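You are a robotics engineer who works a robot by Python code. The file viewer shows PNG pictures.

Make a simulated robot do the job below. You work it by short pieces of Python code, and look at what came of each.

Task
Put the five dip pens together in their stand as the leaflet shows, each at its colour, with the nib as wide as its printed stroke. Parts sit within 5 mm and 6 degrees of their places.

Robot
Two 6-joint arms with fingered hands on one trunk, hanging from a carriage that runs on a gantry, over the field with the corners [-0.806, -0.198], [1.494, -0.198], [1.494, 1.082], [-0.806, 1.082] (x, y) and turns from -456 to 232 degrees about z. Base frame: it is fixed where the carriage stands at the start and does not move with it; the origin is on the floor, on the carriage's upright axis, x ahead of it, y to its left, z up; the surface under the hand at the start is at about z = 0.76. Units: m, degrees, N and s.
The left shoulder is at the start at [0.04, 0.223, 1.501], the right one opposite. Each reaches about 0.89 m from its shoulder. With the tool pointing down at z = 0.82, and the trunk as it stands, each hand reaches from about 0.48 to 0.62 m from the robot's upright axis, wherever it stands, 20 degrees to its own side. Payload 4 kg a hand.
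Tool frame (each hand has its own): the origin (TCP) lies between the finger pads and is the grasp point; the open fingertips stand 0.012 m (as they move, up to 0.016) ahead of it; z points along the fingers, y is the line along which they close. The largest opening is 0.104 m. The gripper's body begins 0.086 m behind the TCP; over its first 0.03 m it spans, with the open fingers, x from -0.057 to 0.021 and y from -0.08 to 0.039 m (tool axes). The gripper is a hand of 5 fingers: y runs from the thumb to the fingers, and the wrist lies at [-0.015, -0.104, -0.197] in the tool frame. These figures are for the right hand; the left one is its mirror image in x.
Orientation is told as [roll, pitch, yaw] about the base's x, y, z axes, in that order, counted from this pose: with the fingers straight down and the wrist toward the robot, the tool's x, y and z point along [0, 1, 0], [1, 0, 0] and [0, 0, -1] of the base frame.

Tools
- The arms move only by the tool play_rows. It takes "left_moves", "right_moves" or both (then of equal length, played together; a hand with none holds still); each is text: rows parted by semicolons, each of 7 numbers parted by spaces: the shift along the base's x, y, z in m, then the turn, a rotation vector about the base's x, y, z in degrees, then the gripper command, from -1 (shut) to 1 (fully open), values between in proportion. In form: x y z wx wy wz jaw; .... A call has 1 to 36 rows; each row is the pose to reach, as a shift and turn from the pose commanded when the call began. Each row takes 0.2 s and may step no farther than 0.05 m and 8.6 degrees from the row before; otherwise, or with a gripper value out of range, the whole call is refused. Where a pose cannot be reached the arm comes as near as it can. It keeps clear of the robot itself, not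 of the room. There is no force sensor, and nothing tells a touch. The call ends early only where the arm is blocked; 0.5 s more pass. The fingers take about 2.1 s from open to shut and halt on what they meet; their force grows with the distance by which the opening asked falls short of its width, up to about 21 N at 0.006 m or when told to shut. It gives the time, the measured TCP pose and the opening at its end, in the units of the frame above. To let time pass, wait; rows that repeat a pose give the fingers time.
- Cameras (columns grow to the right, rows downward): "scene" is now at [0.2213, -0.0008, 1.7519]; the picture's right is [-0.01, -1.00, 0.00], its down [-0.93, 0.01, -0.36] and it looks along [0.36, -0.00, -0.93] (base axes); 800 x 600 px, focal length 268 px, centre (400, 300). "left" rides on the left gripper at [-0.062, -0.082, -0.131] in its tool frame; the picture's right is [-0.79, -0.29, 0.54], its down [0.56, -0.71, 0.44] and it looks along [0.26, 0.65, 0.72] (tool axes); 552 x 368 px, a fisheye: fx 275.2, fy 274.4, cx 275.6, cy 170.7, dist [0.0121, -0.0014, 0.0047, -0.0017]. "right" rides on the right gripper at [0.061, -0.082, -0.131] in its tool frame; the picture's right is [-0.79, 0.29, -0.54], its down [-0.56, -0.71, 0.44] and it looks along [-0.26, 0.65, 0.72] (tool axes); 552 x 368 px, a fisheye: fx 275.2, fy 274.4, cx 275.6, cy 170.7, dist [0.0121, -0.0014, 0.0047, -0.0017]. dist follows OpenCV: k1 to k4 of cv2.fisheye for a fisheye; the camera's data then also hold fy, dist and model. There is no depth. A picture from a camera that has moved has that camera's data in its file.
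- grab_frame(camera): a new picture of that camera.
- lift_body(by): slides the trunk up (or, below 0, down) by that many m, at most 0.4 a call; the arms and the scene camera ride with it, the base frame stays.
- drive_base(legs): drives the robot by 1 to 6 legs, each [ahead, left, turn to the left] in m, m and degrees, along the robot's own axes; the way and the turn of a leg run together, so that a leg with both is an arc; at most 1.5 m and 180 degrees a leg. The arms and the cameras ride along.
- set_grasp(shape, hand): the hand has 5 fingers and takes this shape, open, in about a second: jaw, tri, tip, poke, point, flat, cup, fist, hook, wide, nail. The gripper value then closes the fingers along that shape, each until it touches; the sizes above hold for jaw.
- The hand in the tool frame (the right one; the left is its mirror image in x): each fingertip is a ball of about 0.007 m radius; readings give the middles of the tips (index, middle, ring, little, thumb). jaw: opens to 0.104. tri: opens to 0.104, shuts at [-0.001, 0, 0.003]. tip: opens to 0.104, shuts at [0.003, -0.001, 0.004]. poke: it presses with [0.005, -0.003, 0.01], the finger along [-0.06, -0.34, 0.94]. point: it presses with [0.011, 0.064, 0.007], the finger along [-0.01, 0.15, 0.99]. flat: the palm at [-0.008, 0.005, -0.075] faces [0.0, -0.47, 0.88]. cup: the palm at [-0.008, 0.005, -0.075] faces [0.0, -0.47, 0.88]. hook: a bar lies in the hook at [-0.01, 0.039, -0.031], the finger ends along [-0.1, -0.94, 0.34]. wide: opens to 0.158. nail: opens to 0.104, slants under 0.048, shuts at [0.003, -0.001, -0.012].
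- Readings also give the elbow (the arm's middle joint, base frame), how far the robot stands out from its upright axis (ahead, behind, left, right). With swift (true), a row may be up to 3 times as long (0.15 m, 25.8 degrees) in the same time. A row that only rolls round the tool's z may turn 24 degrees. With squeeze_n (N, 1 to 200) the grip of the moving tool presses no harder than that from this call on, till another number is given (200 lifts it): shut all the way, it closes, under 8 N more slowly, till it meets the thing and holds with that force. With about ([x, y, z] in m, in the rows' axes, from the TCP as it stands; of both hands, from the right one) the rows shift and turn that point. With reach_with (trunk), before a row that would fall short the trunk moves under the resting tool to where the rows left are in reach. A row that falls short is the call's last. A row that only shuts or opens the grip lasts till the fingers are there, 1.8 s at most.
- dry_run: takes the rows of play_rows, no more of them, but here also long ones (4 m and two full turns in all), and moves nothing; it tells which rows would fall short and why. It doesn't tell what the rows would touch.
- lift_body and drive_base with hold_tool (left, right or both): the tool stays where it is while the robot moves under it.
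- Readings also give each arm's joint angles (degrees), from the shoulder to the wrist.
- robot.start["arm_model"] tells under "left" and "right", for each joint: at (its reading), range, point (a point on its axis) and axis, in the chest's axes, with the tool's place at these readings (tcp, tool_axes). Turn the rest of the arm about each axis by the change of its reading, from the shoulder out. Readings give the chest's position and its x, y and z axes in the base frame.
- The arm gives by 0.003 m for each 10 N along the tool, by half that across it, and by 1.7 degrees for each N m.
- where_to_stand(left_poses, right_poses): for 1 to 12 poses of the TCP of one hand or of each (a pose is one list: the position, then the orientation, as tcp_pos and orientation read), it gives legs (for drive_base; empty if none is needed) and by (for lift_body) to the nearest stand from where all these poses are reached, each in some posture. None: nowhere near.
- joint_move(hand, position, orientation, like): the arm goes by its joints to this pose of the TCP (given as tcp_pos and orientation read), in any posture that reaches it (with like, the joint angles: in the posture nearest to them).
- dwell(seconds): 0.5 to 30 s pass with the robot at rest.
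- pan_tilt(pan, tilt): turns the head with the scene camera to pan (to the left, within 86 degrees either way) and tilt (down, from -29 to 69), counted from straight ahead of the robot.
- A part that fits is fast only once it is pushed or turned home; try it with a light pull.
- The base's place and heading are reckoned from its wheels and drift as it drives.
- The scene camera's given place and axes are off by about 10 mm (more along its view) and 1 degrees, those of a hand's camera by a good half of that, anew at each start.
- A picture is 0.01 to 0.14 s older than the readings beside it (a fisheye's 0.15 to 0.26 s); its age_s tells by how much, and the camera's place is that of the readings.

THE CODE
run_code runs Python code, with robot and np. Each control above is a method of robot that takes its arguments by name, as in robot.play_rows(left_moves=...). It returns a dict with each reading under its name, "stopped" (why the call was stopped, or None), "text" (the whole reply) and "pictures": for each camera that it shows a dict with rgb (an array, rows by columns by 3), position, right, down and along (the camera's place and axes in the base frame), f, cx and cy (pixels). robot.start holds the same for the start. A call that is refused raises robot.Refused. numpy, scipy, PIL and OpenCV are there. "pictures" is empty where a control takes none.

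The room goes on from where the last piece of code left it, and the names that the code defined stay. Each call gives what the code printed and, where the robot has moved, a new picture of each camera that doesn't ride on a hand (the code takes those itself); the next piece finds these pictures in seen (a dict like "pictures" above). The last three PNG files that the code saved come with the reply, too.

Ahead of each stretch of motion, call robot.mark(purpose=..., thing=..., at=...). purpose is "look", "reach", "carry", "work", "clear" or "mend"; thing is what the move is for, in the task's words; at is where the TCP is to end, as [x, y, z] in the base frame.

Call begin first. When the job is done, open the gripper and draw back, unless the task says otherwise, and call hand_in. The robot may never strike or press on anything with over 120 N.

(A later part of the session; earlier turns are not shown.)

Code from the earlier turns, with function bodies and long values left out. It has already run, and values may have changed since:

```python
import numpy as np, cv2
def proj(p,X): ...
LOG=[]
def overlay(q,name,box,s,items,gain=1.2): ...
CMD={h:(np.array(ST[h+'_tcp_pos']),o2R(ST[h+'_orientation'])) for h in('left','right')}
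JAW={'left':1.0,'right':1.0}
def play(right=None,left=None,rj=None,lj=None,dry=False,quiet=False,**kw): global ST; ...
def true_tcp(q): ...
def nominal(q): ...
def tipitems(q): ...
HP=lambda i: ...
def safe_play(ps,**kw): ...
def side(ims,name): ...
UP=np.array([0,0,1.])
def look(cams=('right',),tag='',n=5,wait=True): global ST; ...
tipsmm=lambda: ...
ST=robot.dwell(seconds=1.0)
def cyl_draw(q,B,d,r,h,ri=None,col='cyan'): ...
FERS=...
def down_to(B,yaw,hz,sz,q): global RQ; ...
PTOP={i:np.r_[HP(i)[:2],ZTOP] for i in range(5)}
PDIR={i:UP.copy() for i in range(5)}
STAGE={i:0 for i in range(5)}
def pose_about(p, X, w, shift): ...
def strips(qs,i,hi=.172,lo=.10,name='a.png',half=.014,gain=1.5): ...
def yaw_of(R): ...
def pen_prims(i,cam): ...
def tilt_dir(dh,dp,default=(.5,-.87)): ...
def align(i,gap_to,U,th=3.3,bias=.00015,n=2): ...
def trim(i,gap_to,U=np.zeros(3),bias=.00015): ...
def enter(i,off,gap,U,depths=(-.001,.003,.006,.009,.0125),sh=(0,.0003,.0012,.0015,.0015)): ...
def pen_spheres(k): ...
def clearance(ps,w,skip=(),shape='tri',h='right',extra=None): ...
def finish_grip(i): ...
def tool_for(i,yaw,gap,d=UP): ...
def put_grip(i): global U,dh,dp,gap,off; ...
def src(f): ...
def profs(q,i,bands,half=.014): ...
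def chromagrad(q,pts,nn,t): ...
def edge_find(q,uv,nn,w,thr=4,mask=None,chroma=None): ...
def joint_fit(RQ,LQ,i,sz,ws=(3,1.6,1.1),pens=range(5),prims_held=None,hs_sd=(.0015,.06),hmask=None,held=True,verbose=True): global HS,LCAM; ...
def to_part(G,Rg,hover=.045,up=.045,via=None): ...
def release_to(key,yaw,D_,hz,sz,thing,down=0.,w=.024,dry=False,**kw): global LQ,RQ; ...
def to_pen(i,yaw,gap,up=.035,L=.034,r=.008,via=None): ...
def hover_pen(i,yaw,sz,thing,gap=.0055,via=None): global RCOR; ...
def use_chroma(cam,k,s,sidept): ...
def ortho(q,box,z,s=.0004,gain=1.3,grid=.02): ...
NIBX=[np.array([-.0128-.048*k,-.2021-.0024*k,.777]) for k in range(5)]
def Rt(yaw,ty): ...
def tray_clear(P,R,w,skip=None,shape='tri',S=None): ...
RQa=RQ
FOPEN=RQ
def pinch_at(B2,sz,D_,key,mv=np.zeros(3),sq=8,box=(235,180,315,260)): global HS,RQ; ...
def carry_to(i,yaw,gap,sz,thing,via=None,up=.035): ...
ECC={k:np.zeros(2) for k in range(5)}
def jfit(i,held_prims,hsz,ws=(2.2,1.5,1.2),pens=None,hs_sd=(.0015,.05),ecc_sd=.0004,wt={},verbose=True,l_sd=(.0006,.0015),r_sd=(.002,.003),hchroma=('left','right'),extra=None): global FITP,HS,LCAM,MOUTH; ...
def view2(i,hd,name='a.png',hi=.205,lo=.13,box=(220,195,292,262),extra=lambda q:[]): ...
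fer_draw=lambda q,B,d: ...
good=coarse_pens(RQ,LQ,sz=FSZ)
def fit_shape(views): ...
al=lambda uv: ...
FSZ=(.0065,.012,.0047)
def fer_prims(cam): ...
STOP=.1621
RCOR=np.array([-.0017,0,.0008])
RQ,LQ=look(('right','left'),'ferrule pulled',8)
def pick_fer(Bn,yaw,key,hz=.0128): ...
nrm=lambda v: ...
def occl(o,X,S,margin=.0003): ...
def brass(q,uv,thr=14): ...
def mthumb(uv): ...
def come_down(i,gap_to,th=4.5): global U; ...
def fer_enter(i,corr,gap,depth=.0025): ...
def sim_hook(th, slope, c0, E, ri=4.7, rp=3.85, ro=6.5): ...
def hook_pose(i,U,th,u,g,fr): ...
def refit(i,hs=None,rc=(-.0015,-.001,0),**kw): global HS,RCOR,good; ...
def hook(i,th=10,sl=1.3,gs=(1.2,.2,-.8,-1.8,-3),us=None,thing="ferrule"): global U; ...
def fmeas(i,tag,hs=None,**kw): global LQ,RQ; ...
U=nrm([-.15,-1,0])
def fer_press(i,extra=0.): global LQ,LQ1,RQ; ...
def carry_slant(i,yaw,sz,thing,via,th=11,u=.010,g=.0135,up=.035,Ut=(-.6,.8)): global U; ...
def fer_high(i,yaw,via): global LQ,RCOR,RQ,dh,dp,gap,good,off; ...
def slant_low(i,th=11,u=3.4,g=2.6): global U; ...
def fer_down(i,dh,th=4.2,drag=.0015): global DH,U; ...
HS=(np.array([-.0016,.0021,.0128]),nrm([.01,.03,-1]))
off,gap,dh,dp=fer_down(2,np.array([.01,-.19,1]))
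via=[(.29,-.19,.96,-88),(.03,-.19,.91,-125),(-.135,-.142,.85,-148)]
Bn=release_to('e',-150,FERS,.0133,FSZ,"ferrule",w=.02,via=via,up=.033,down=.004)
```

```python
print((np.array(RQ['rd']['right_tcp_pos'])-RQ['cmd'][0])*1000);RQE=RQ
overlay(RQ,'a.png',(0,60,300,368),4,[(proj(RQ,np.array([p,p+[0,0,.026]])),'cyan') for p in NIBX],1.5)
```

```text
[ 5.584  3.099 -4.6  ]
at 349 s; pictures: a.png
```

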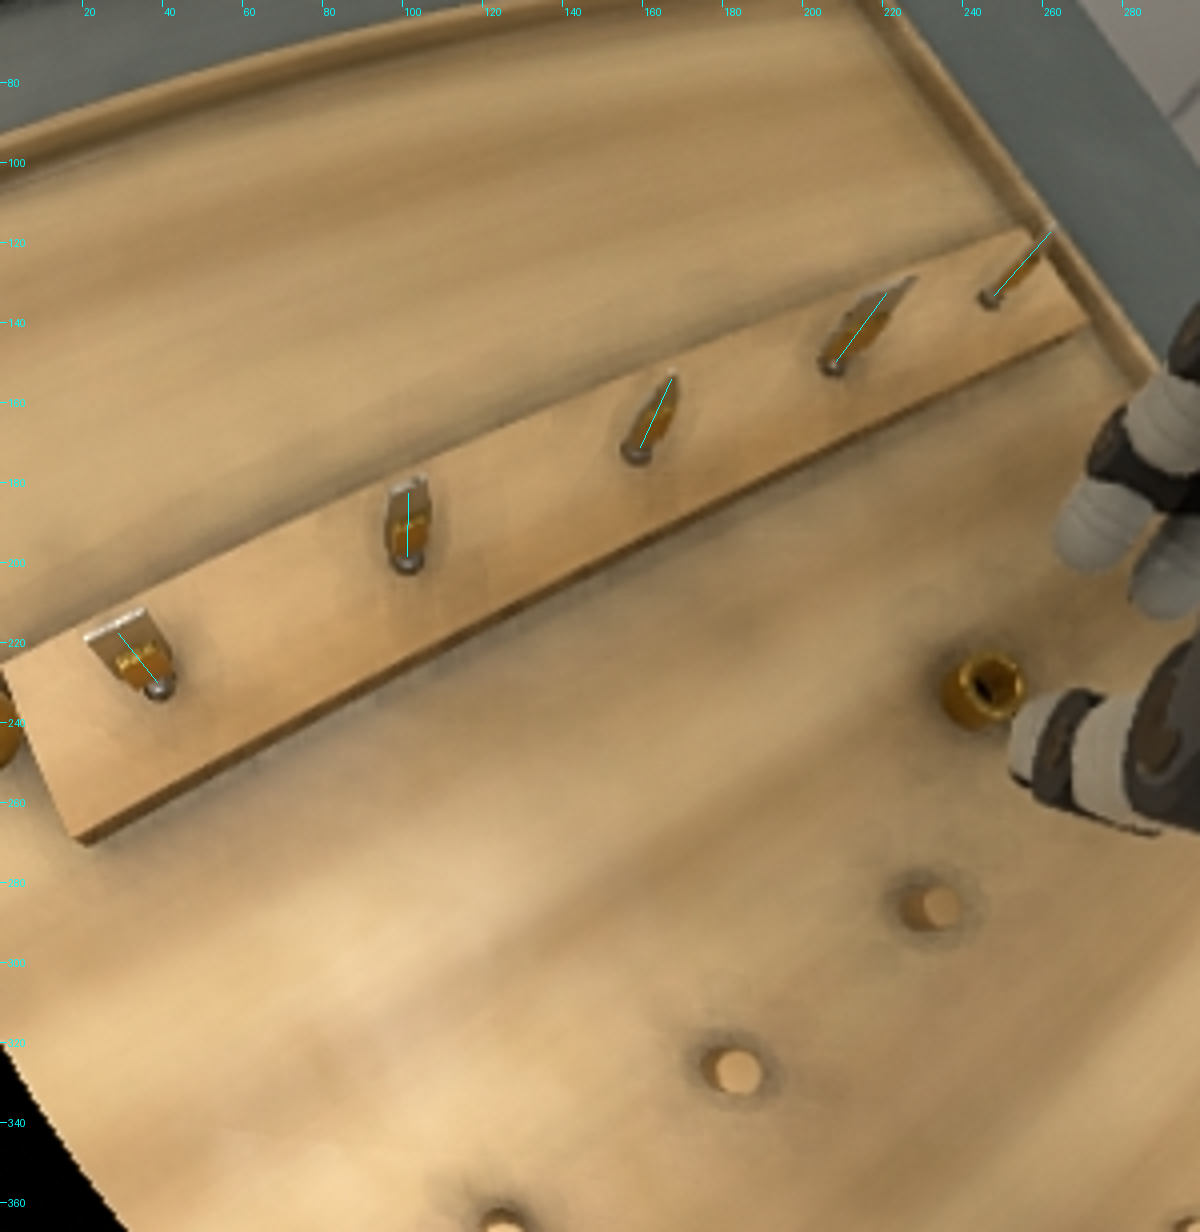

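```python
B2,t=down_to(Bn,-150,.0133,FSZ,RQ);RQE2=RQ
overlay(RQ,'b.png',(0,40,300,300),4,[],1.5)
```

```text
right n 4 t 350.1 pos [-0.1456, -0.1367, 0.7818] err mm [ 6.5  3.1 -2.1] deg [-0.24  0.21  0.5 ] w 0.0229 q [-9.2, 42.8, 0.0, 50.5, 7.6, -44.1, 91.5] chest [0.3861, 0.4555, 1.3881]
sleeve in tool mm [-2.2  1.2  0. ] 33 1.4 height 15.9 [[7.5, 18.1, 3.4], [-10.2, 19.6, 3.9], [-0.4, -20.0, 2.9]]
at 351 s; pictures: scene, a.png, b.png
```

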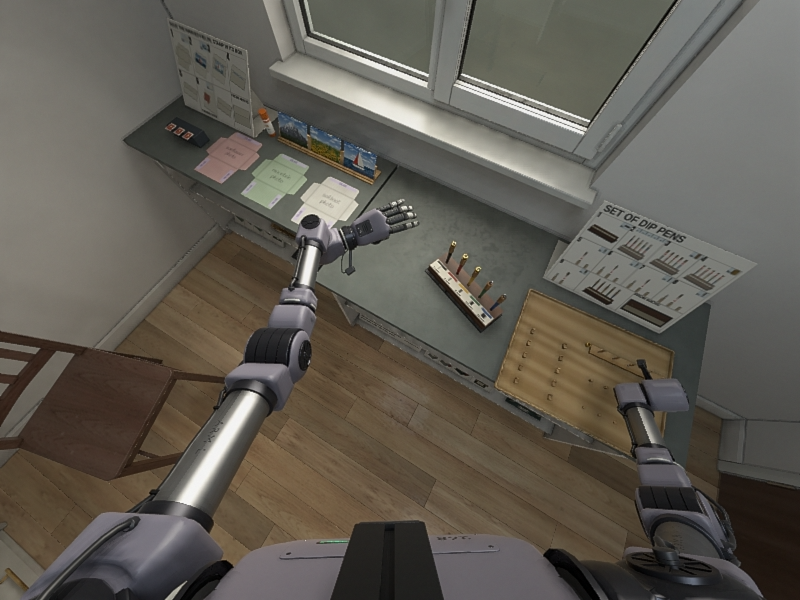

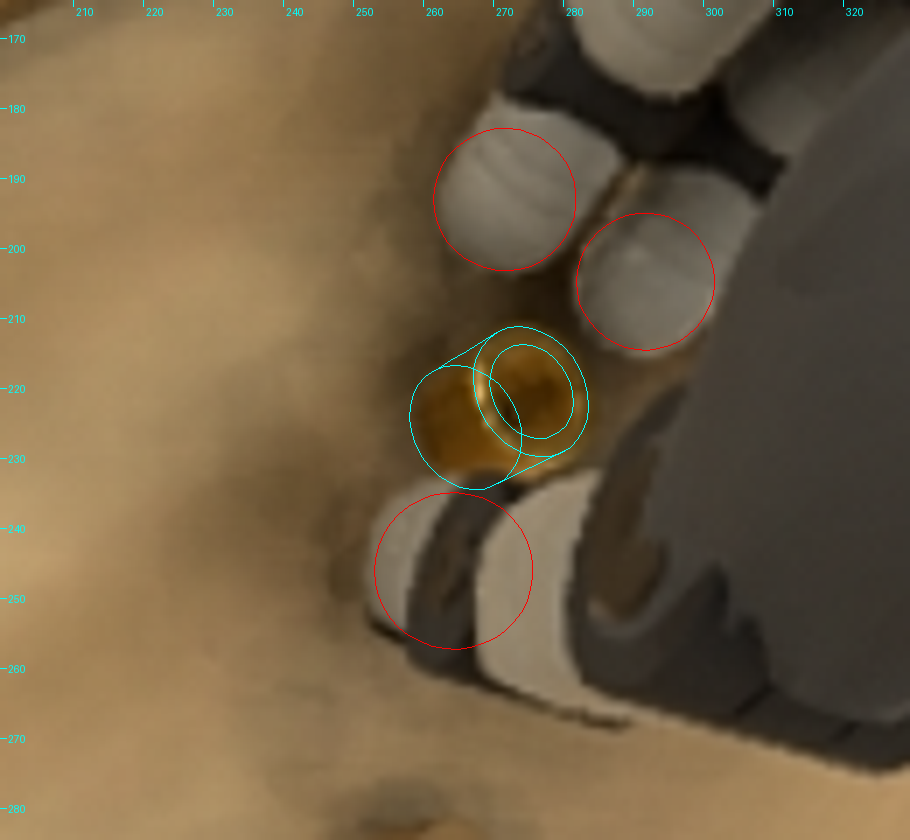

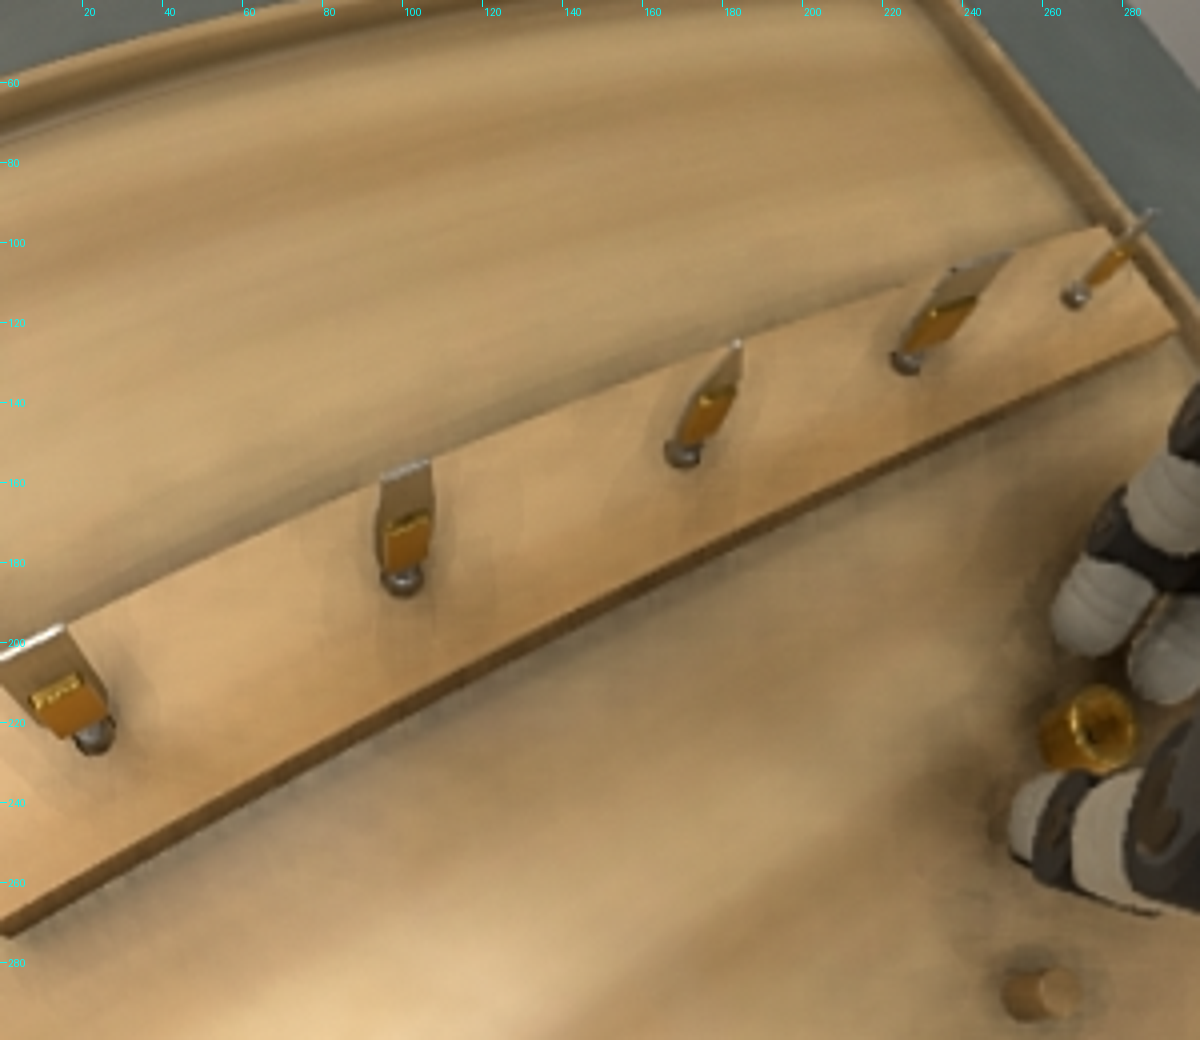

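```python
def pinch_at(B2,sz,D_,key,mv=np.zeros(3),sq=8,box=(235,180,315,260)):
    global HS,RQ
    P0,Rc=CMD['right'];P,R=true_tcp(RQ);pre=[JAW['right']] if np.linalg.norm(mv)>.0015 else []
    play([(P0+mv,Rc)]*(3+len(pre)),rj=pre+[-1]*3,squeeze_n=sq,quiet=True);print('closed',ST['right_gripper_width'],tipsmm(),ST['right_tcp_pos'])
    HS=(R.T@(B2-P-mv),R.T@UP);del D_[key]
    RQ,=look(('right',),'closed sleeve',6,wait=False);nominal(RQ);side([overlay(RQ,None,box,9,cyl_draw(RQ,B2,UP,*sz)+tipitems(RQ),1.6),overlay(RQ,None,box,9,[],1.6)],'c.png')
pinch_at(B2,FSZ,FERS,'e',mv=np.array([0,0,-.0028]));print(HS)
```

```text
closed 0.003 [[5.6, 8.5, 3.8], [-10.1, 9.0, 5.7], [-0.1, -11.6, 2.2]] [-0.147, -0.1381, 0.7801]
(array([-0.0022,  0.0011,  0.0131]), array([-0.    ,  0.0017, -0.9999]))
at 352 s; pictures: scene, c.png
```

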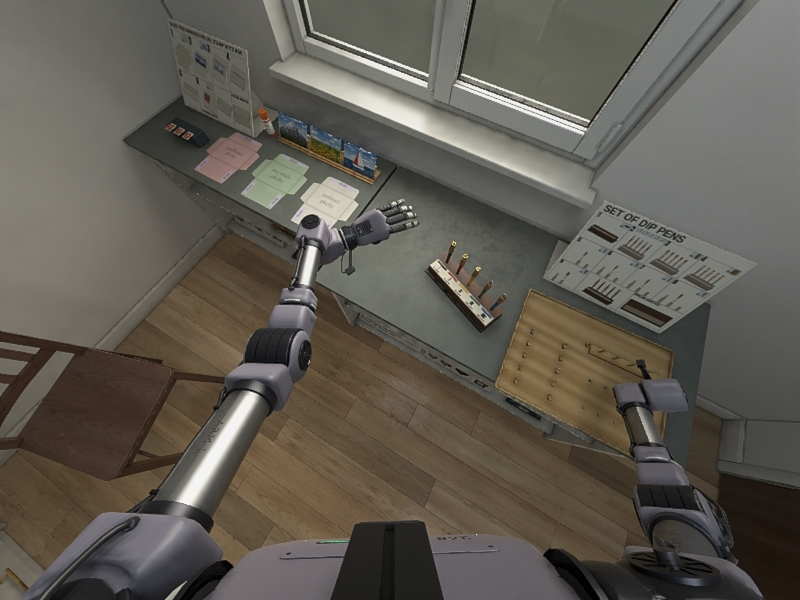

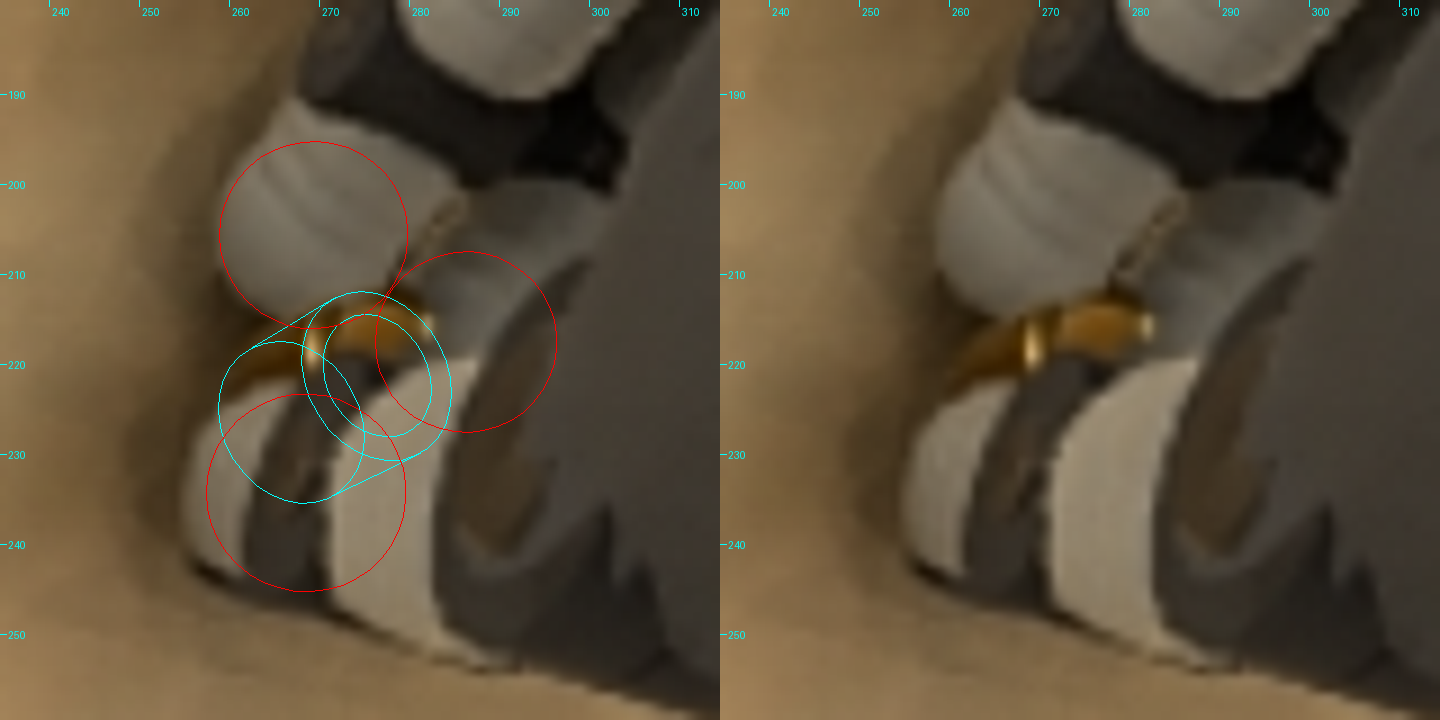

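```python
def fer_high(i,yaw,via,**kw):
    global RQ,LQ,RCOR,good,off,gap,dh,dp
    carry_slant(i,yaw,FSZ,"ferrule",via,**kw)
    RQ,LQ=look(('right','left'),'high %d'%i,10);ECC[i]=np.zeros(2);off,gap,dh,dp=refit(i,hs_sd=(.001,.04),ecc_sd=.0004,wt={});print('U',U,tipsmm())
    c=proj(LQ,FITP[2]['h'][0]+[0,0,.005])[0].astype(int)
    side([overlay(RQ,None,(250,195,300,245),12,[],2.2),overlay(LQ,None,(c[0]-15,c[1]-15,c[0]+15,c[1]+15),20,[],2)],'b.png')
HS=(np.array([-.002,.0006,.0133]),nrm([-.05,.035,-1]))
fer_high(3,-72,[(-.06,-.16,.885,-137),(.06,-.19,.925,-120),(.28,-.195,.96,-88)],up=.05,Ut=(-.45,.9))
```

```text
[363. 364. 344. 314. 287. 259. 233. 211. 189. 172. 154. 117.  83.  52.  38.  34.  21.  15.]
n 18 pens 15.0 left hand 206 margin 23.0 sv 6.3 maxdq 11.0 end [ 19.   4.  93.  -0. -83.  13.]
right n 18 t 356.5 pos [0.4141, -0.1788, 0.9544] err mm [ 7.3  0.7 -2.1] deg [-0.53 -0.27  0.43] w 0.0038 q [18.7, 3.4, 0.0, 92.9, -1.0, -82.2, 12.6] chest [0.3862, 0.4555, 1.3881]
[0, 1, 2, 3, 4] {0: [0.2, -1.4], 1: [-0.1, -0.3], 2: [-0.5, 0.2], 3: [-0.3, -0.1], 4: [1.1, 0.4]}
  offset mm [ 1.35 -9.05] gap 13.5 tilt part [ -2.3 -12.4] pen [-0.3 -0.1] | in hand [-1.8  0.1 13.2] [-3.6  4.2] | cam [-2.4  0.2  1.5] ecc [-0.42 -0.62] top [0.03] n [('rg', 50), ('rm', 27), ('rh', 19), ('lg', 58), ('lm', 15), ('lh', 23)] res 0.87
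U [-0.1489 -0.9888  0.    ] [[5.3, 8.4, 2.5], [-10.1, 9.0, 5.7], [0.7, -11.3, 3.1]]
at 357 s; pictures: scene, a.png, b.png
```

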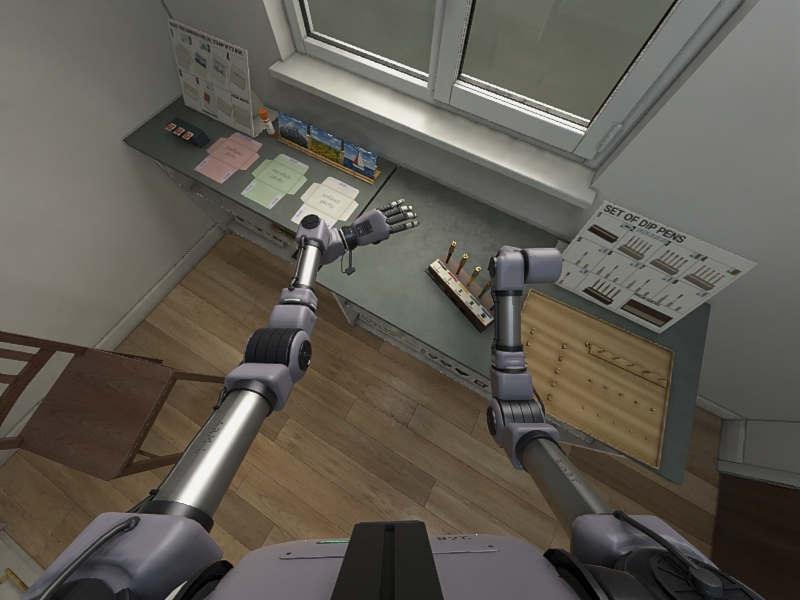

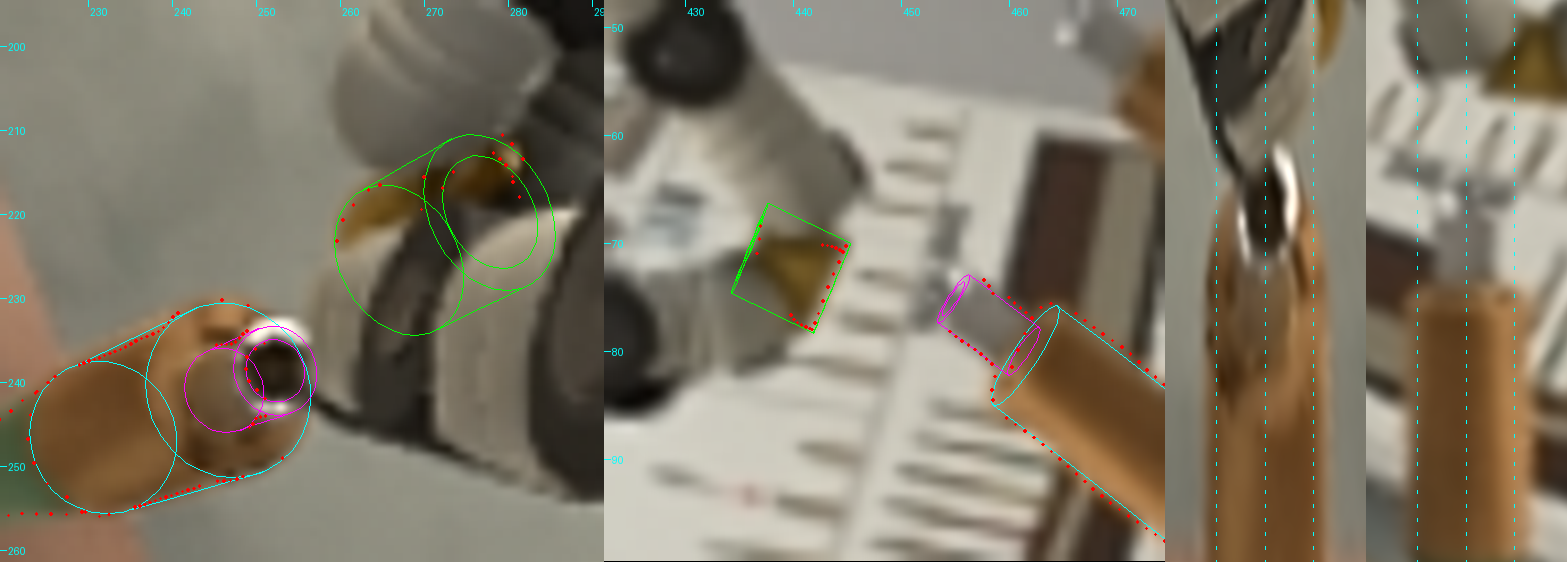

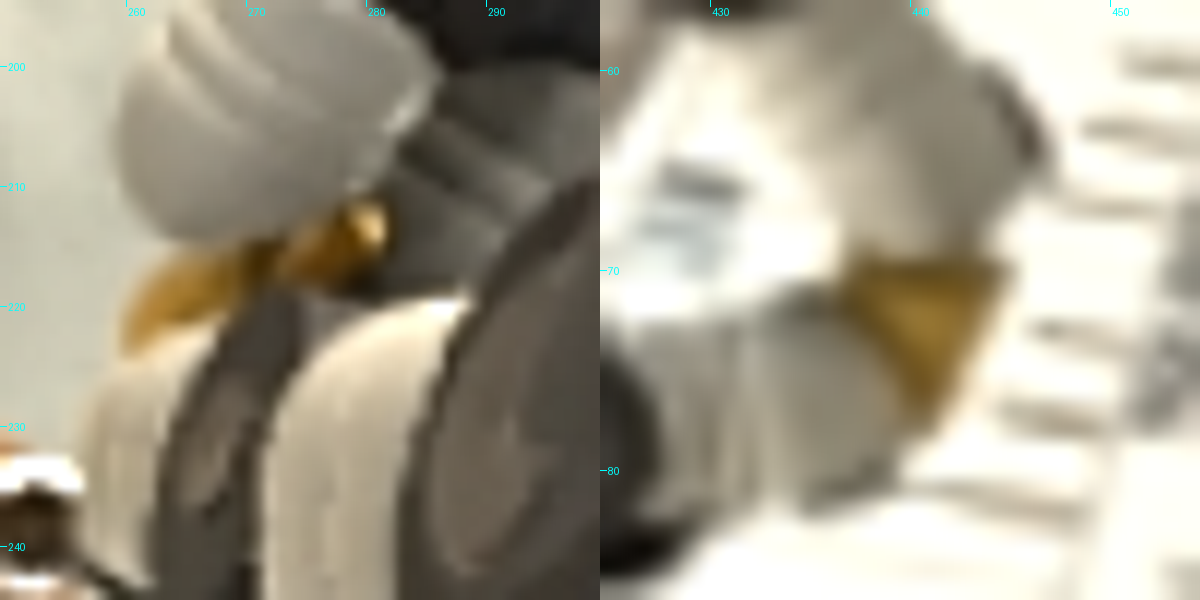

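```python
off,gap,dh,dp=slant_low(3,th=11.5);print(U,off@U*1000,np.cross(U,off)[2]*1000)
```

```text
[0, 1, 2, 3, 4] {0: [-0.1, -1.4], 1: [-0.3, -0.3], 2: [-0.7, -0.1], 3: [-0.5, 0.2], 4: [1.3, 0.9]}
  offset mm [-2.83 -4.42] gap 1.8 tilt part [ -3.9 -13.4] pen [0.1 0.3] | in hand [-2.4  0.3 13.8] [-5.5  4.5] | cam [-1.2  0.5  1.5] ecc [-0.39 -0.66] top [0.] n [('rg', 43), ('rh', 20), ('lg', 57), ('lm', 16), ('lh', 22)] res 0.79
[-0.1548 -0.9879  0.    ] 4.803529947568781 -2.109298617239483
at 359 s; pictures: scene, a.png
```

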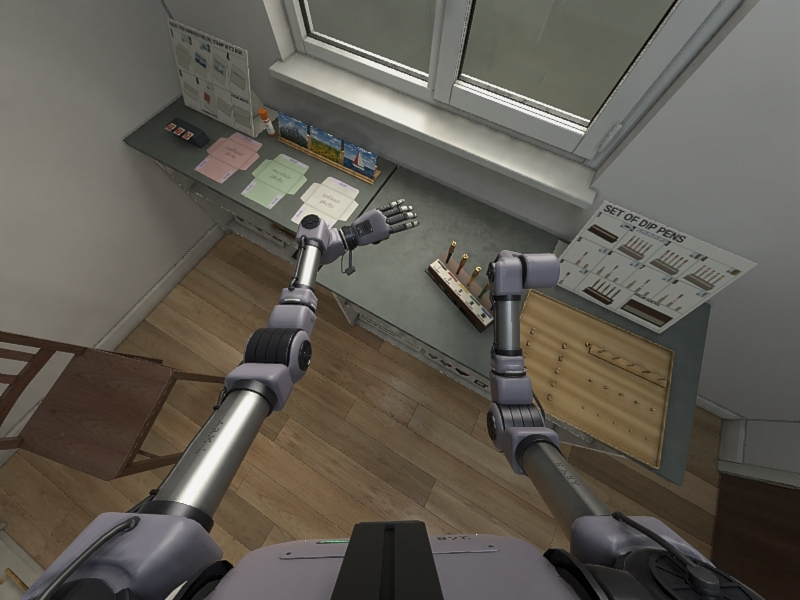

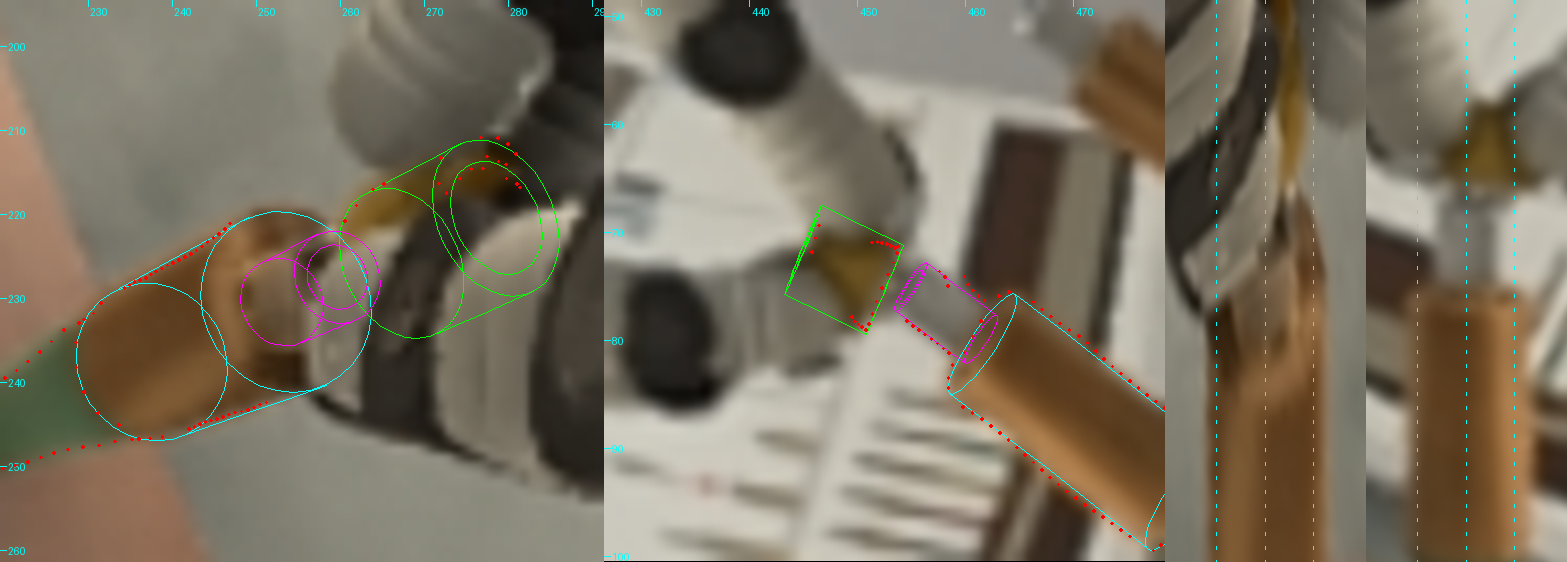

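```python
def on_line(i,u=2.9,g=1.4,k=.8):
    P,R=RQ['T'];B=P+R@HS[0];D=PTOP[i]+PDIR[i]*g*.001+U*u*.001-B;V=np.cross(UP,U);D-=V*(D@V)*(1-k)
    safe_play([(RQ['cmd'][0]+D,RQ['cmd'][1])],quiet=True);r=fmeas(i,'low %d'%i,ws=(2,1.4,1.2),hs_sd=(.0002,.005));print('u',r[0]@U*1000,'side',np.cross(U,r[0])[2]*1000);return r
HS=(np.array([-.0021,.0002,.0135]),nrm([-.075,.075,-1]))
off,gap,dh,dp=on_line(3)
```

```text
[0, 1, 2, 3, 4] {0: [0.6, -1.0], 1: [0.4, 0.2], 2: [-0.3, 0.4], 3: [-0.7, -0.1], 4: [-0.3, 0.2]}
  offset mm [-0.95 -1.38] gap 0.7 tilt part [ -2.9 -12.3] pen [0.1 0.3] | in hand [-2.1 -0.  13.5] [-4.5  4.1] | cam [-1.2 -0.6  0.2] ecc [-0.38 -0.67] top [-0.] n [('rg', 36), ('rh', 22), ('lg', 58), ('lm', 14), ('lh', 20)] res 0.77
u 1.5074898450248209 side -0.7213989312694173
at 360 s; pictures: scene, a.png
```

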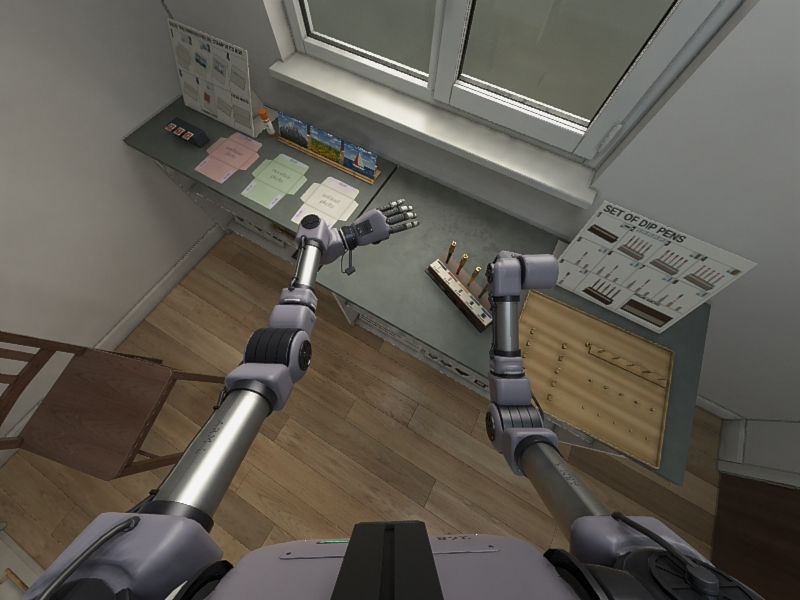

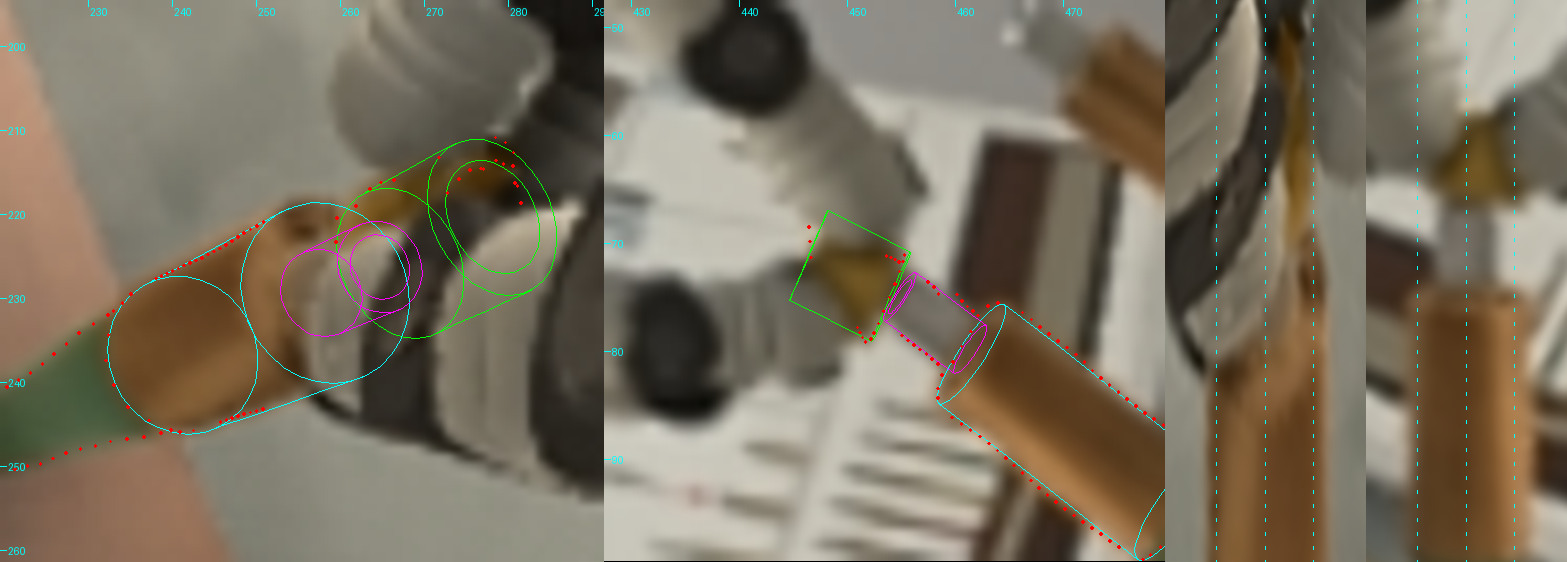

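```python
hook(3,th=12.5,gs=(.1,-.7,-1.5,-3.),us=[.1,-1.4,-2.2,-2.2]);off,gap,dh,dp=fmeas(3,'on 3',hs_sd=(.0004,.005),ws=(2,1.4,1.2));print(tipsmm())
```

```text
lag [ 0.7 -2.4 -0.5]
[0, 1, 2, 3, 4] {0: [0.4, -1.2], 1: [0.2, -0.1], 2: [-0.1, 0.4], 3: [-0.1, 0.2], 4: [1.1, 0.6]}
  offset mm [ 0.74 -0.27] gap -3.0 tilt part [ -3.  -12.9] pen [0.1 0.4] | in hand [-2.2  0.3 13.7] [-4.6  4.1] | cam [-1.5  0.2  1. ] ecc [-0.36 -0.7 ] top [-0.] n [('rg', 23), ('rh', 18), ('lg', 58), ('lm', 9), ('lh', 22)] res 0.8
[[6.5, 8.2, 3.8], [-10.1, 9.0, 5.7], [0.7, -11.3, 3.1]]
at 361 s; pictures: scene, a.png
```

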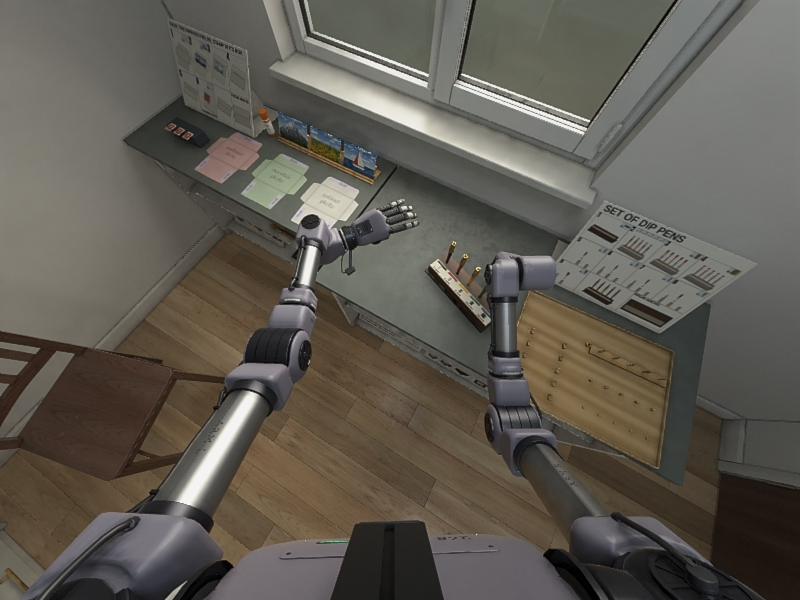

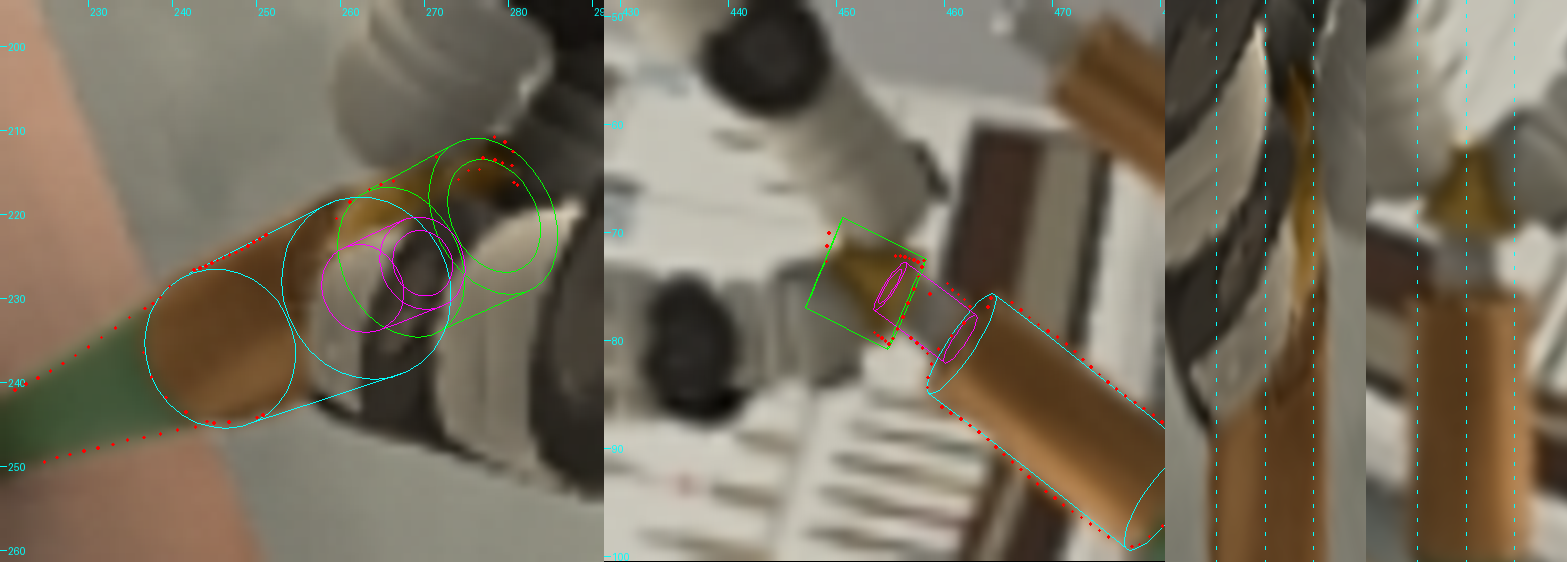

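```python
off,gap,dh,dp=fer_down(3,np.array([-.048,-.21,1]))
```

```text
lag [-0.8  0.3  2. ]
[0, 1, 2, 3, 4] {0: [0.2, -1.2], 1: [0.2, -0.3], 2: [-0.3, 0.4], 3: [-0.5, -0.7], 4: [0.9, 0.6]}
  offset mm [-0.46 -0.13] gap -11.9 tilt part [-1.4 -4.8] pen [-0.2 -0.5] | in hand [-2.2  0.3 13.7] [-4.6  4.1] | cam [-1.4  0.4 -0.4] ecc [-0.18 -0.66] top [-0.] n [('rg', 24), ('rh', 23), ('lg', 50), ('lh', 12)] res 0.59
at 363 s; pictures: scene, a.png, b.png
```

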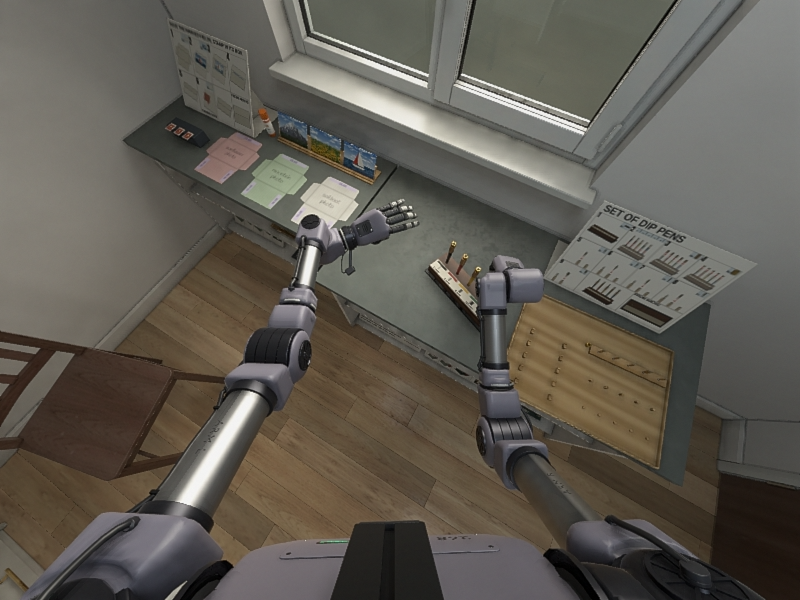

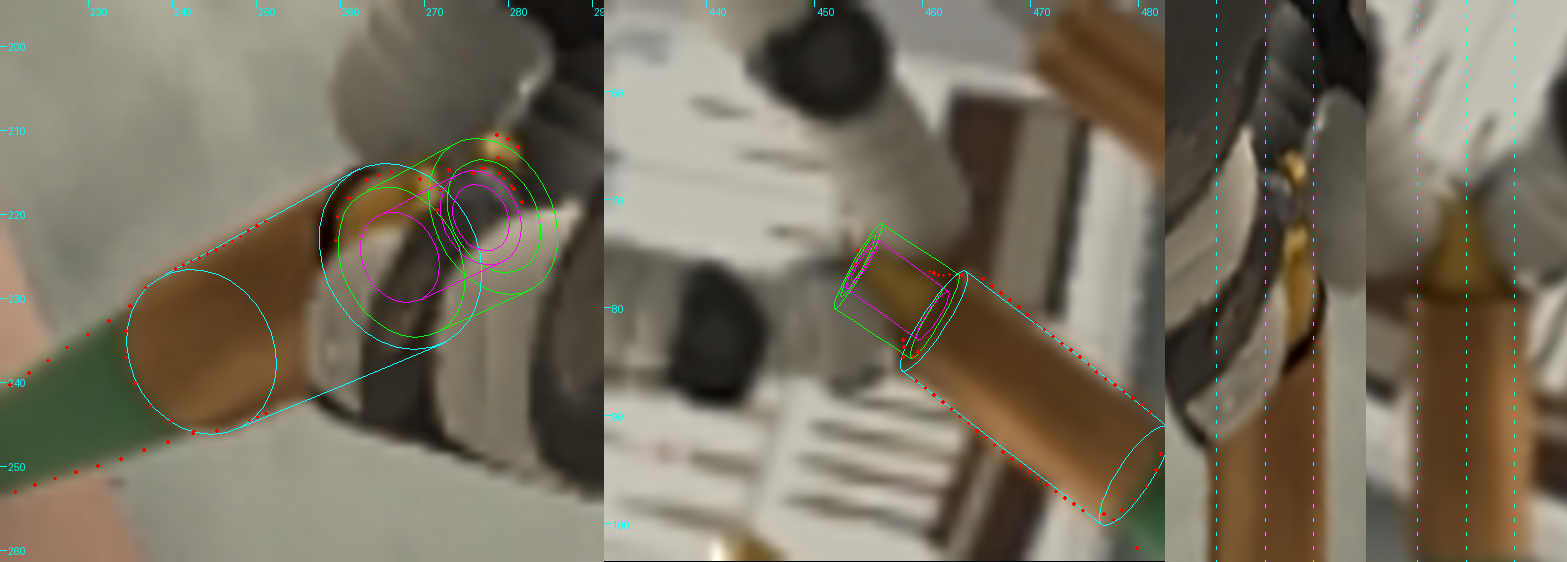

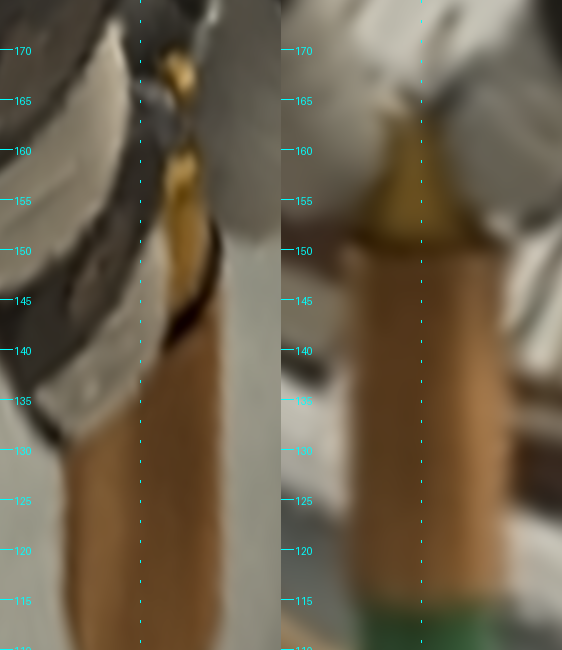

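```python
fer_press(3,extra=.0005)
```

```text
pressed, lag [ 5.2 -0.3  3.5]
at 366 s; pictures: scene, a.png, b.png
```

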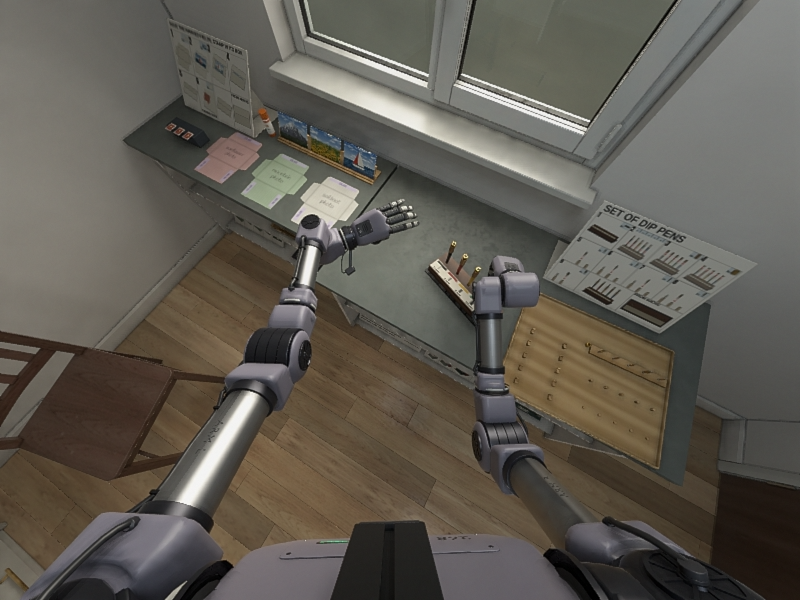

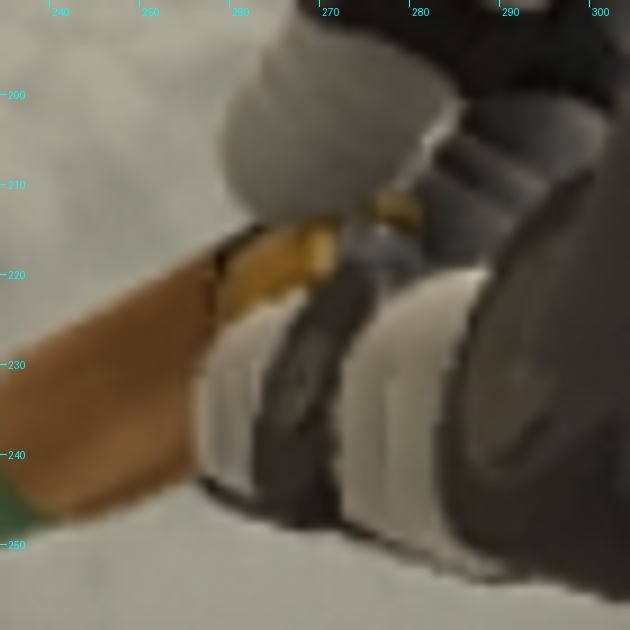

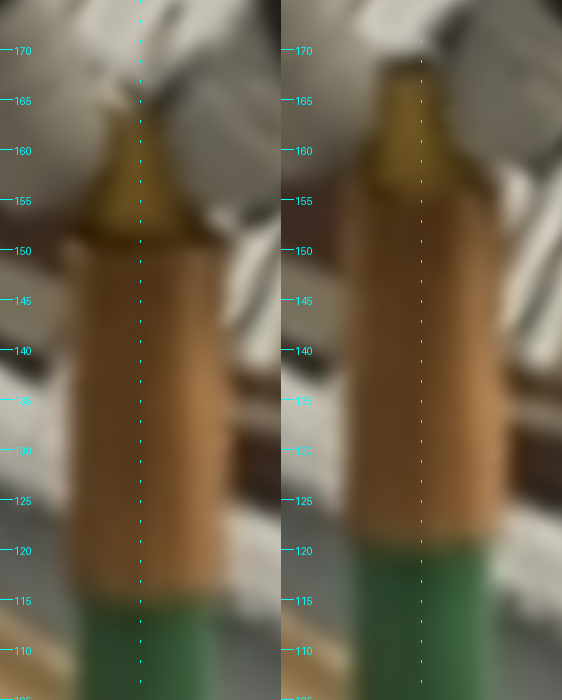

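```python
STAGE[3]=2
for q in(RQa,RQE,RQE2,LOG[219],LOG[205],FOPEN): nominal(q)
bx=(-.03,.045,-.235,-.175)
side([ortho(q,bx,.775,s=.00016,grid=.005,gain=1.5) for q in(RQa,LOG[219],LOG[205])],'a.png')
side([ortho(q,bx,.775,s=.00016,grid=.005,gain=1.5) for q in(RQE,LOG[217],LOG[168])],'b.png')
print([q['position'].round(3) for q in(RQa,LOG[219],LOG[205],RQE,LOG[217],LOG[168])])
```

```text
[array([ 0.135, -0.141,  0.963]), array([ 0.116, -0.218,  0.936]), array([ 0.118, -0.119,  0.982]), array([-0.033, -0.142,  0.96 ]), array([ 0.118, -0.215,  0.981]), array([ 0.064, -0.015,  1.015])]
at 366 s; pictures: a.png, b.png
```

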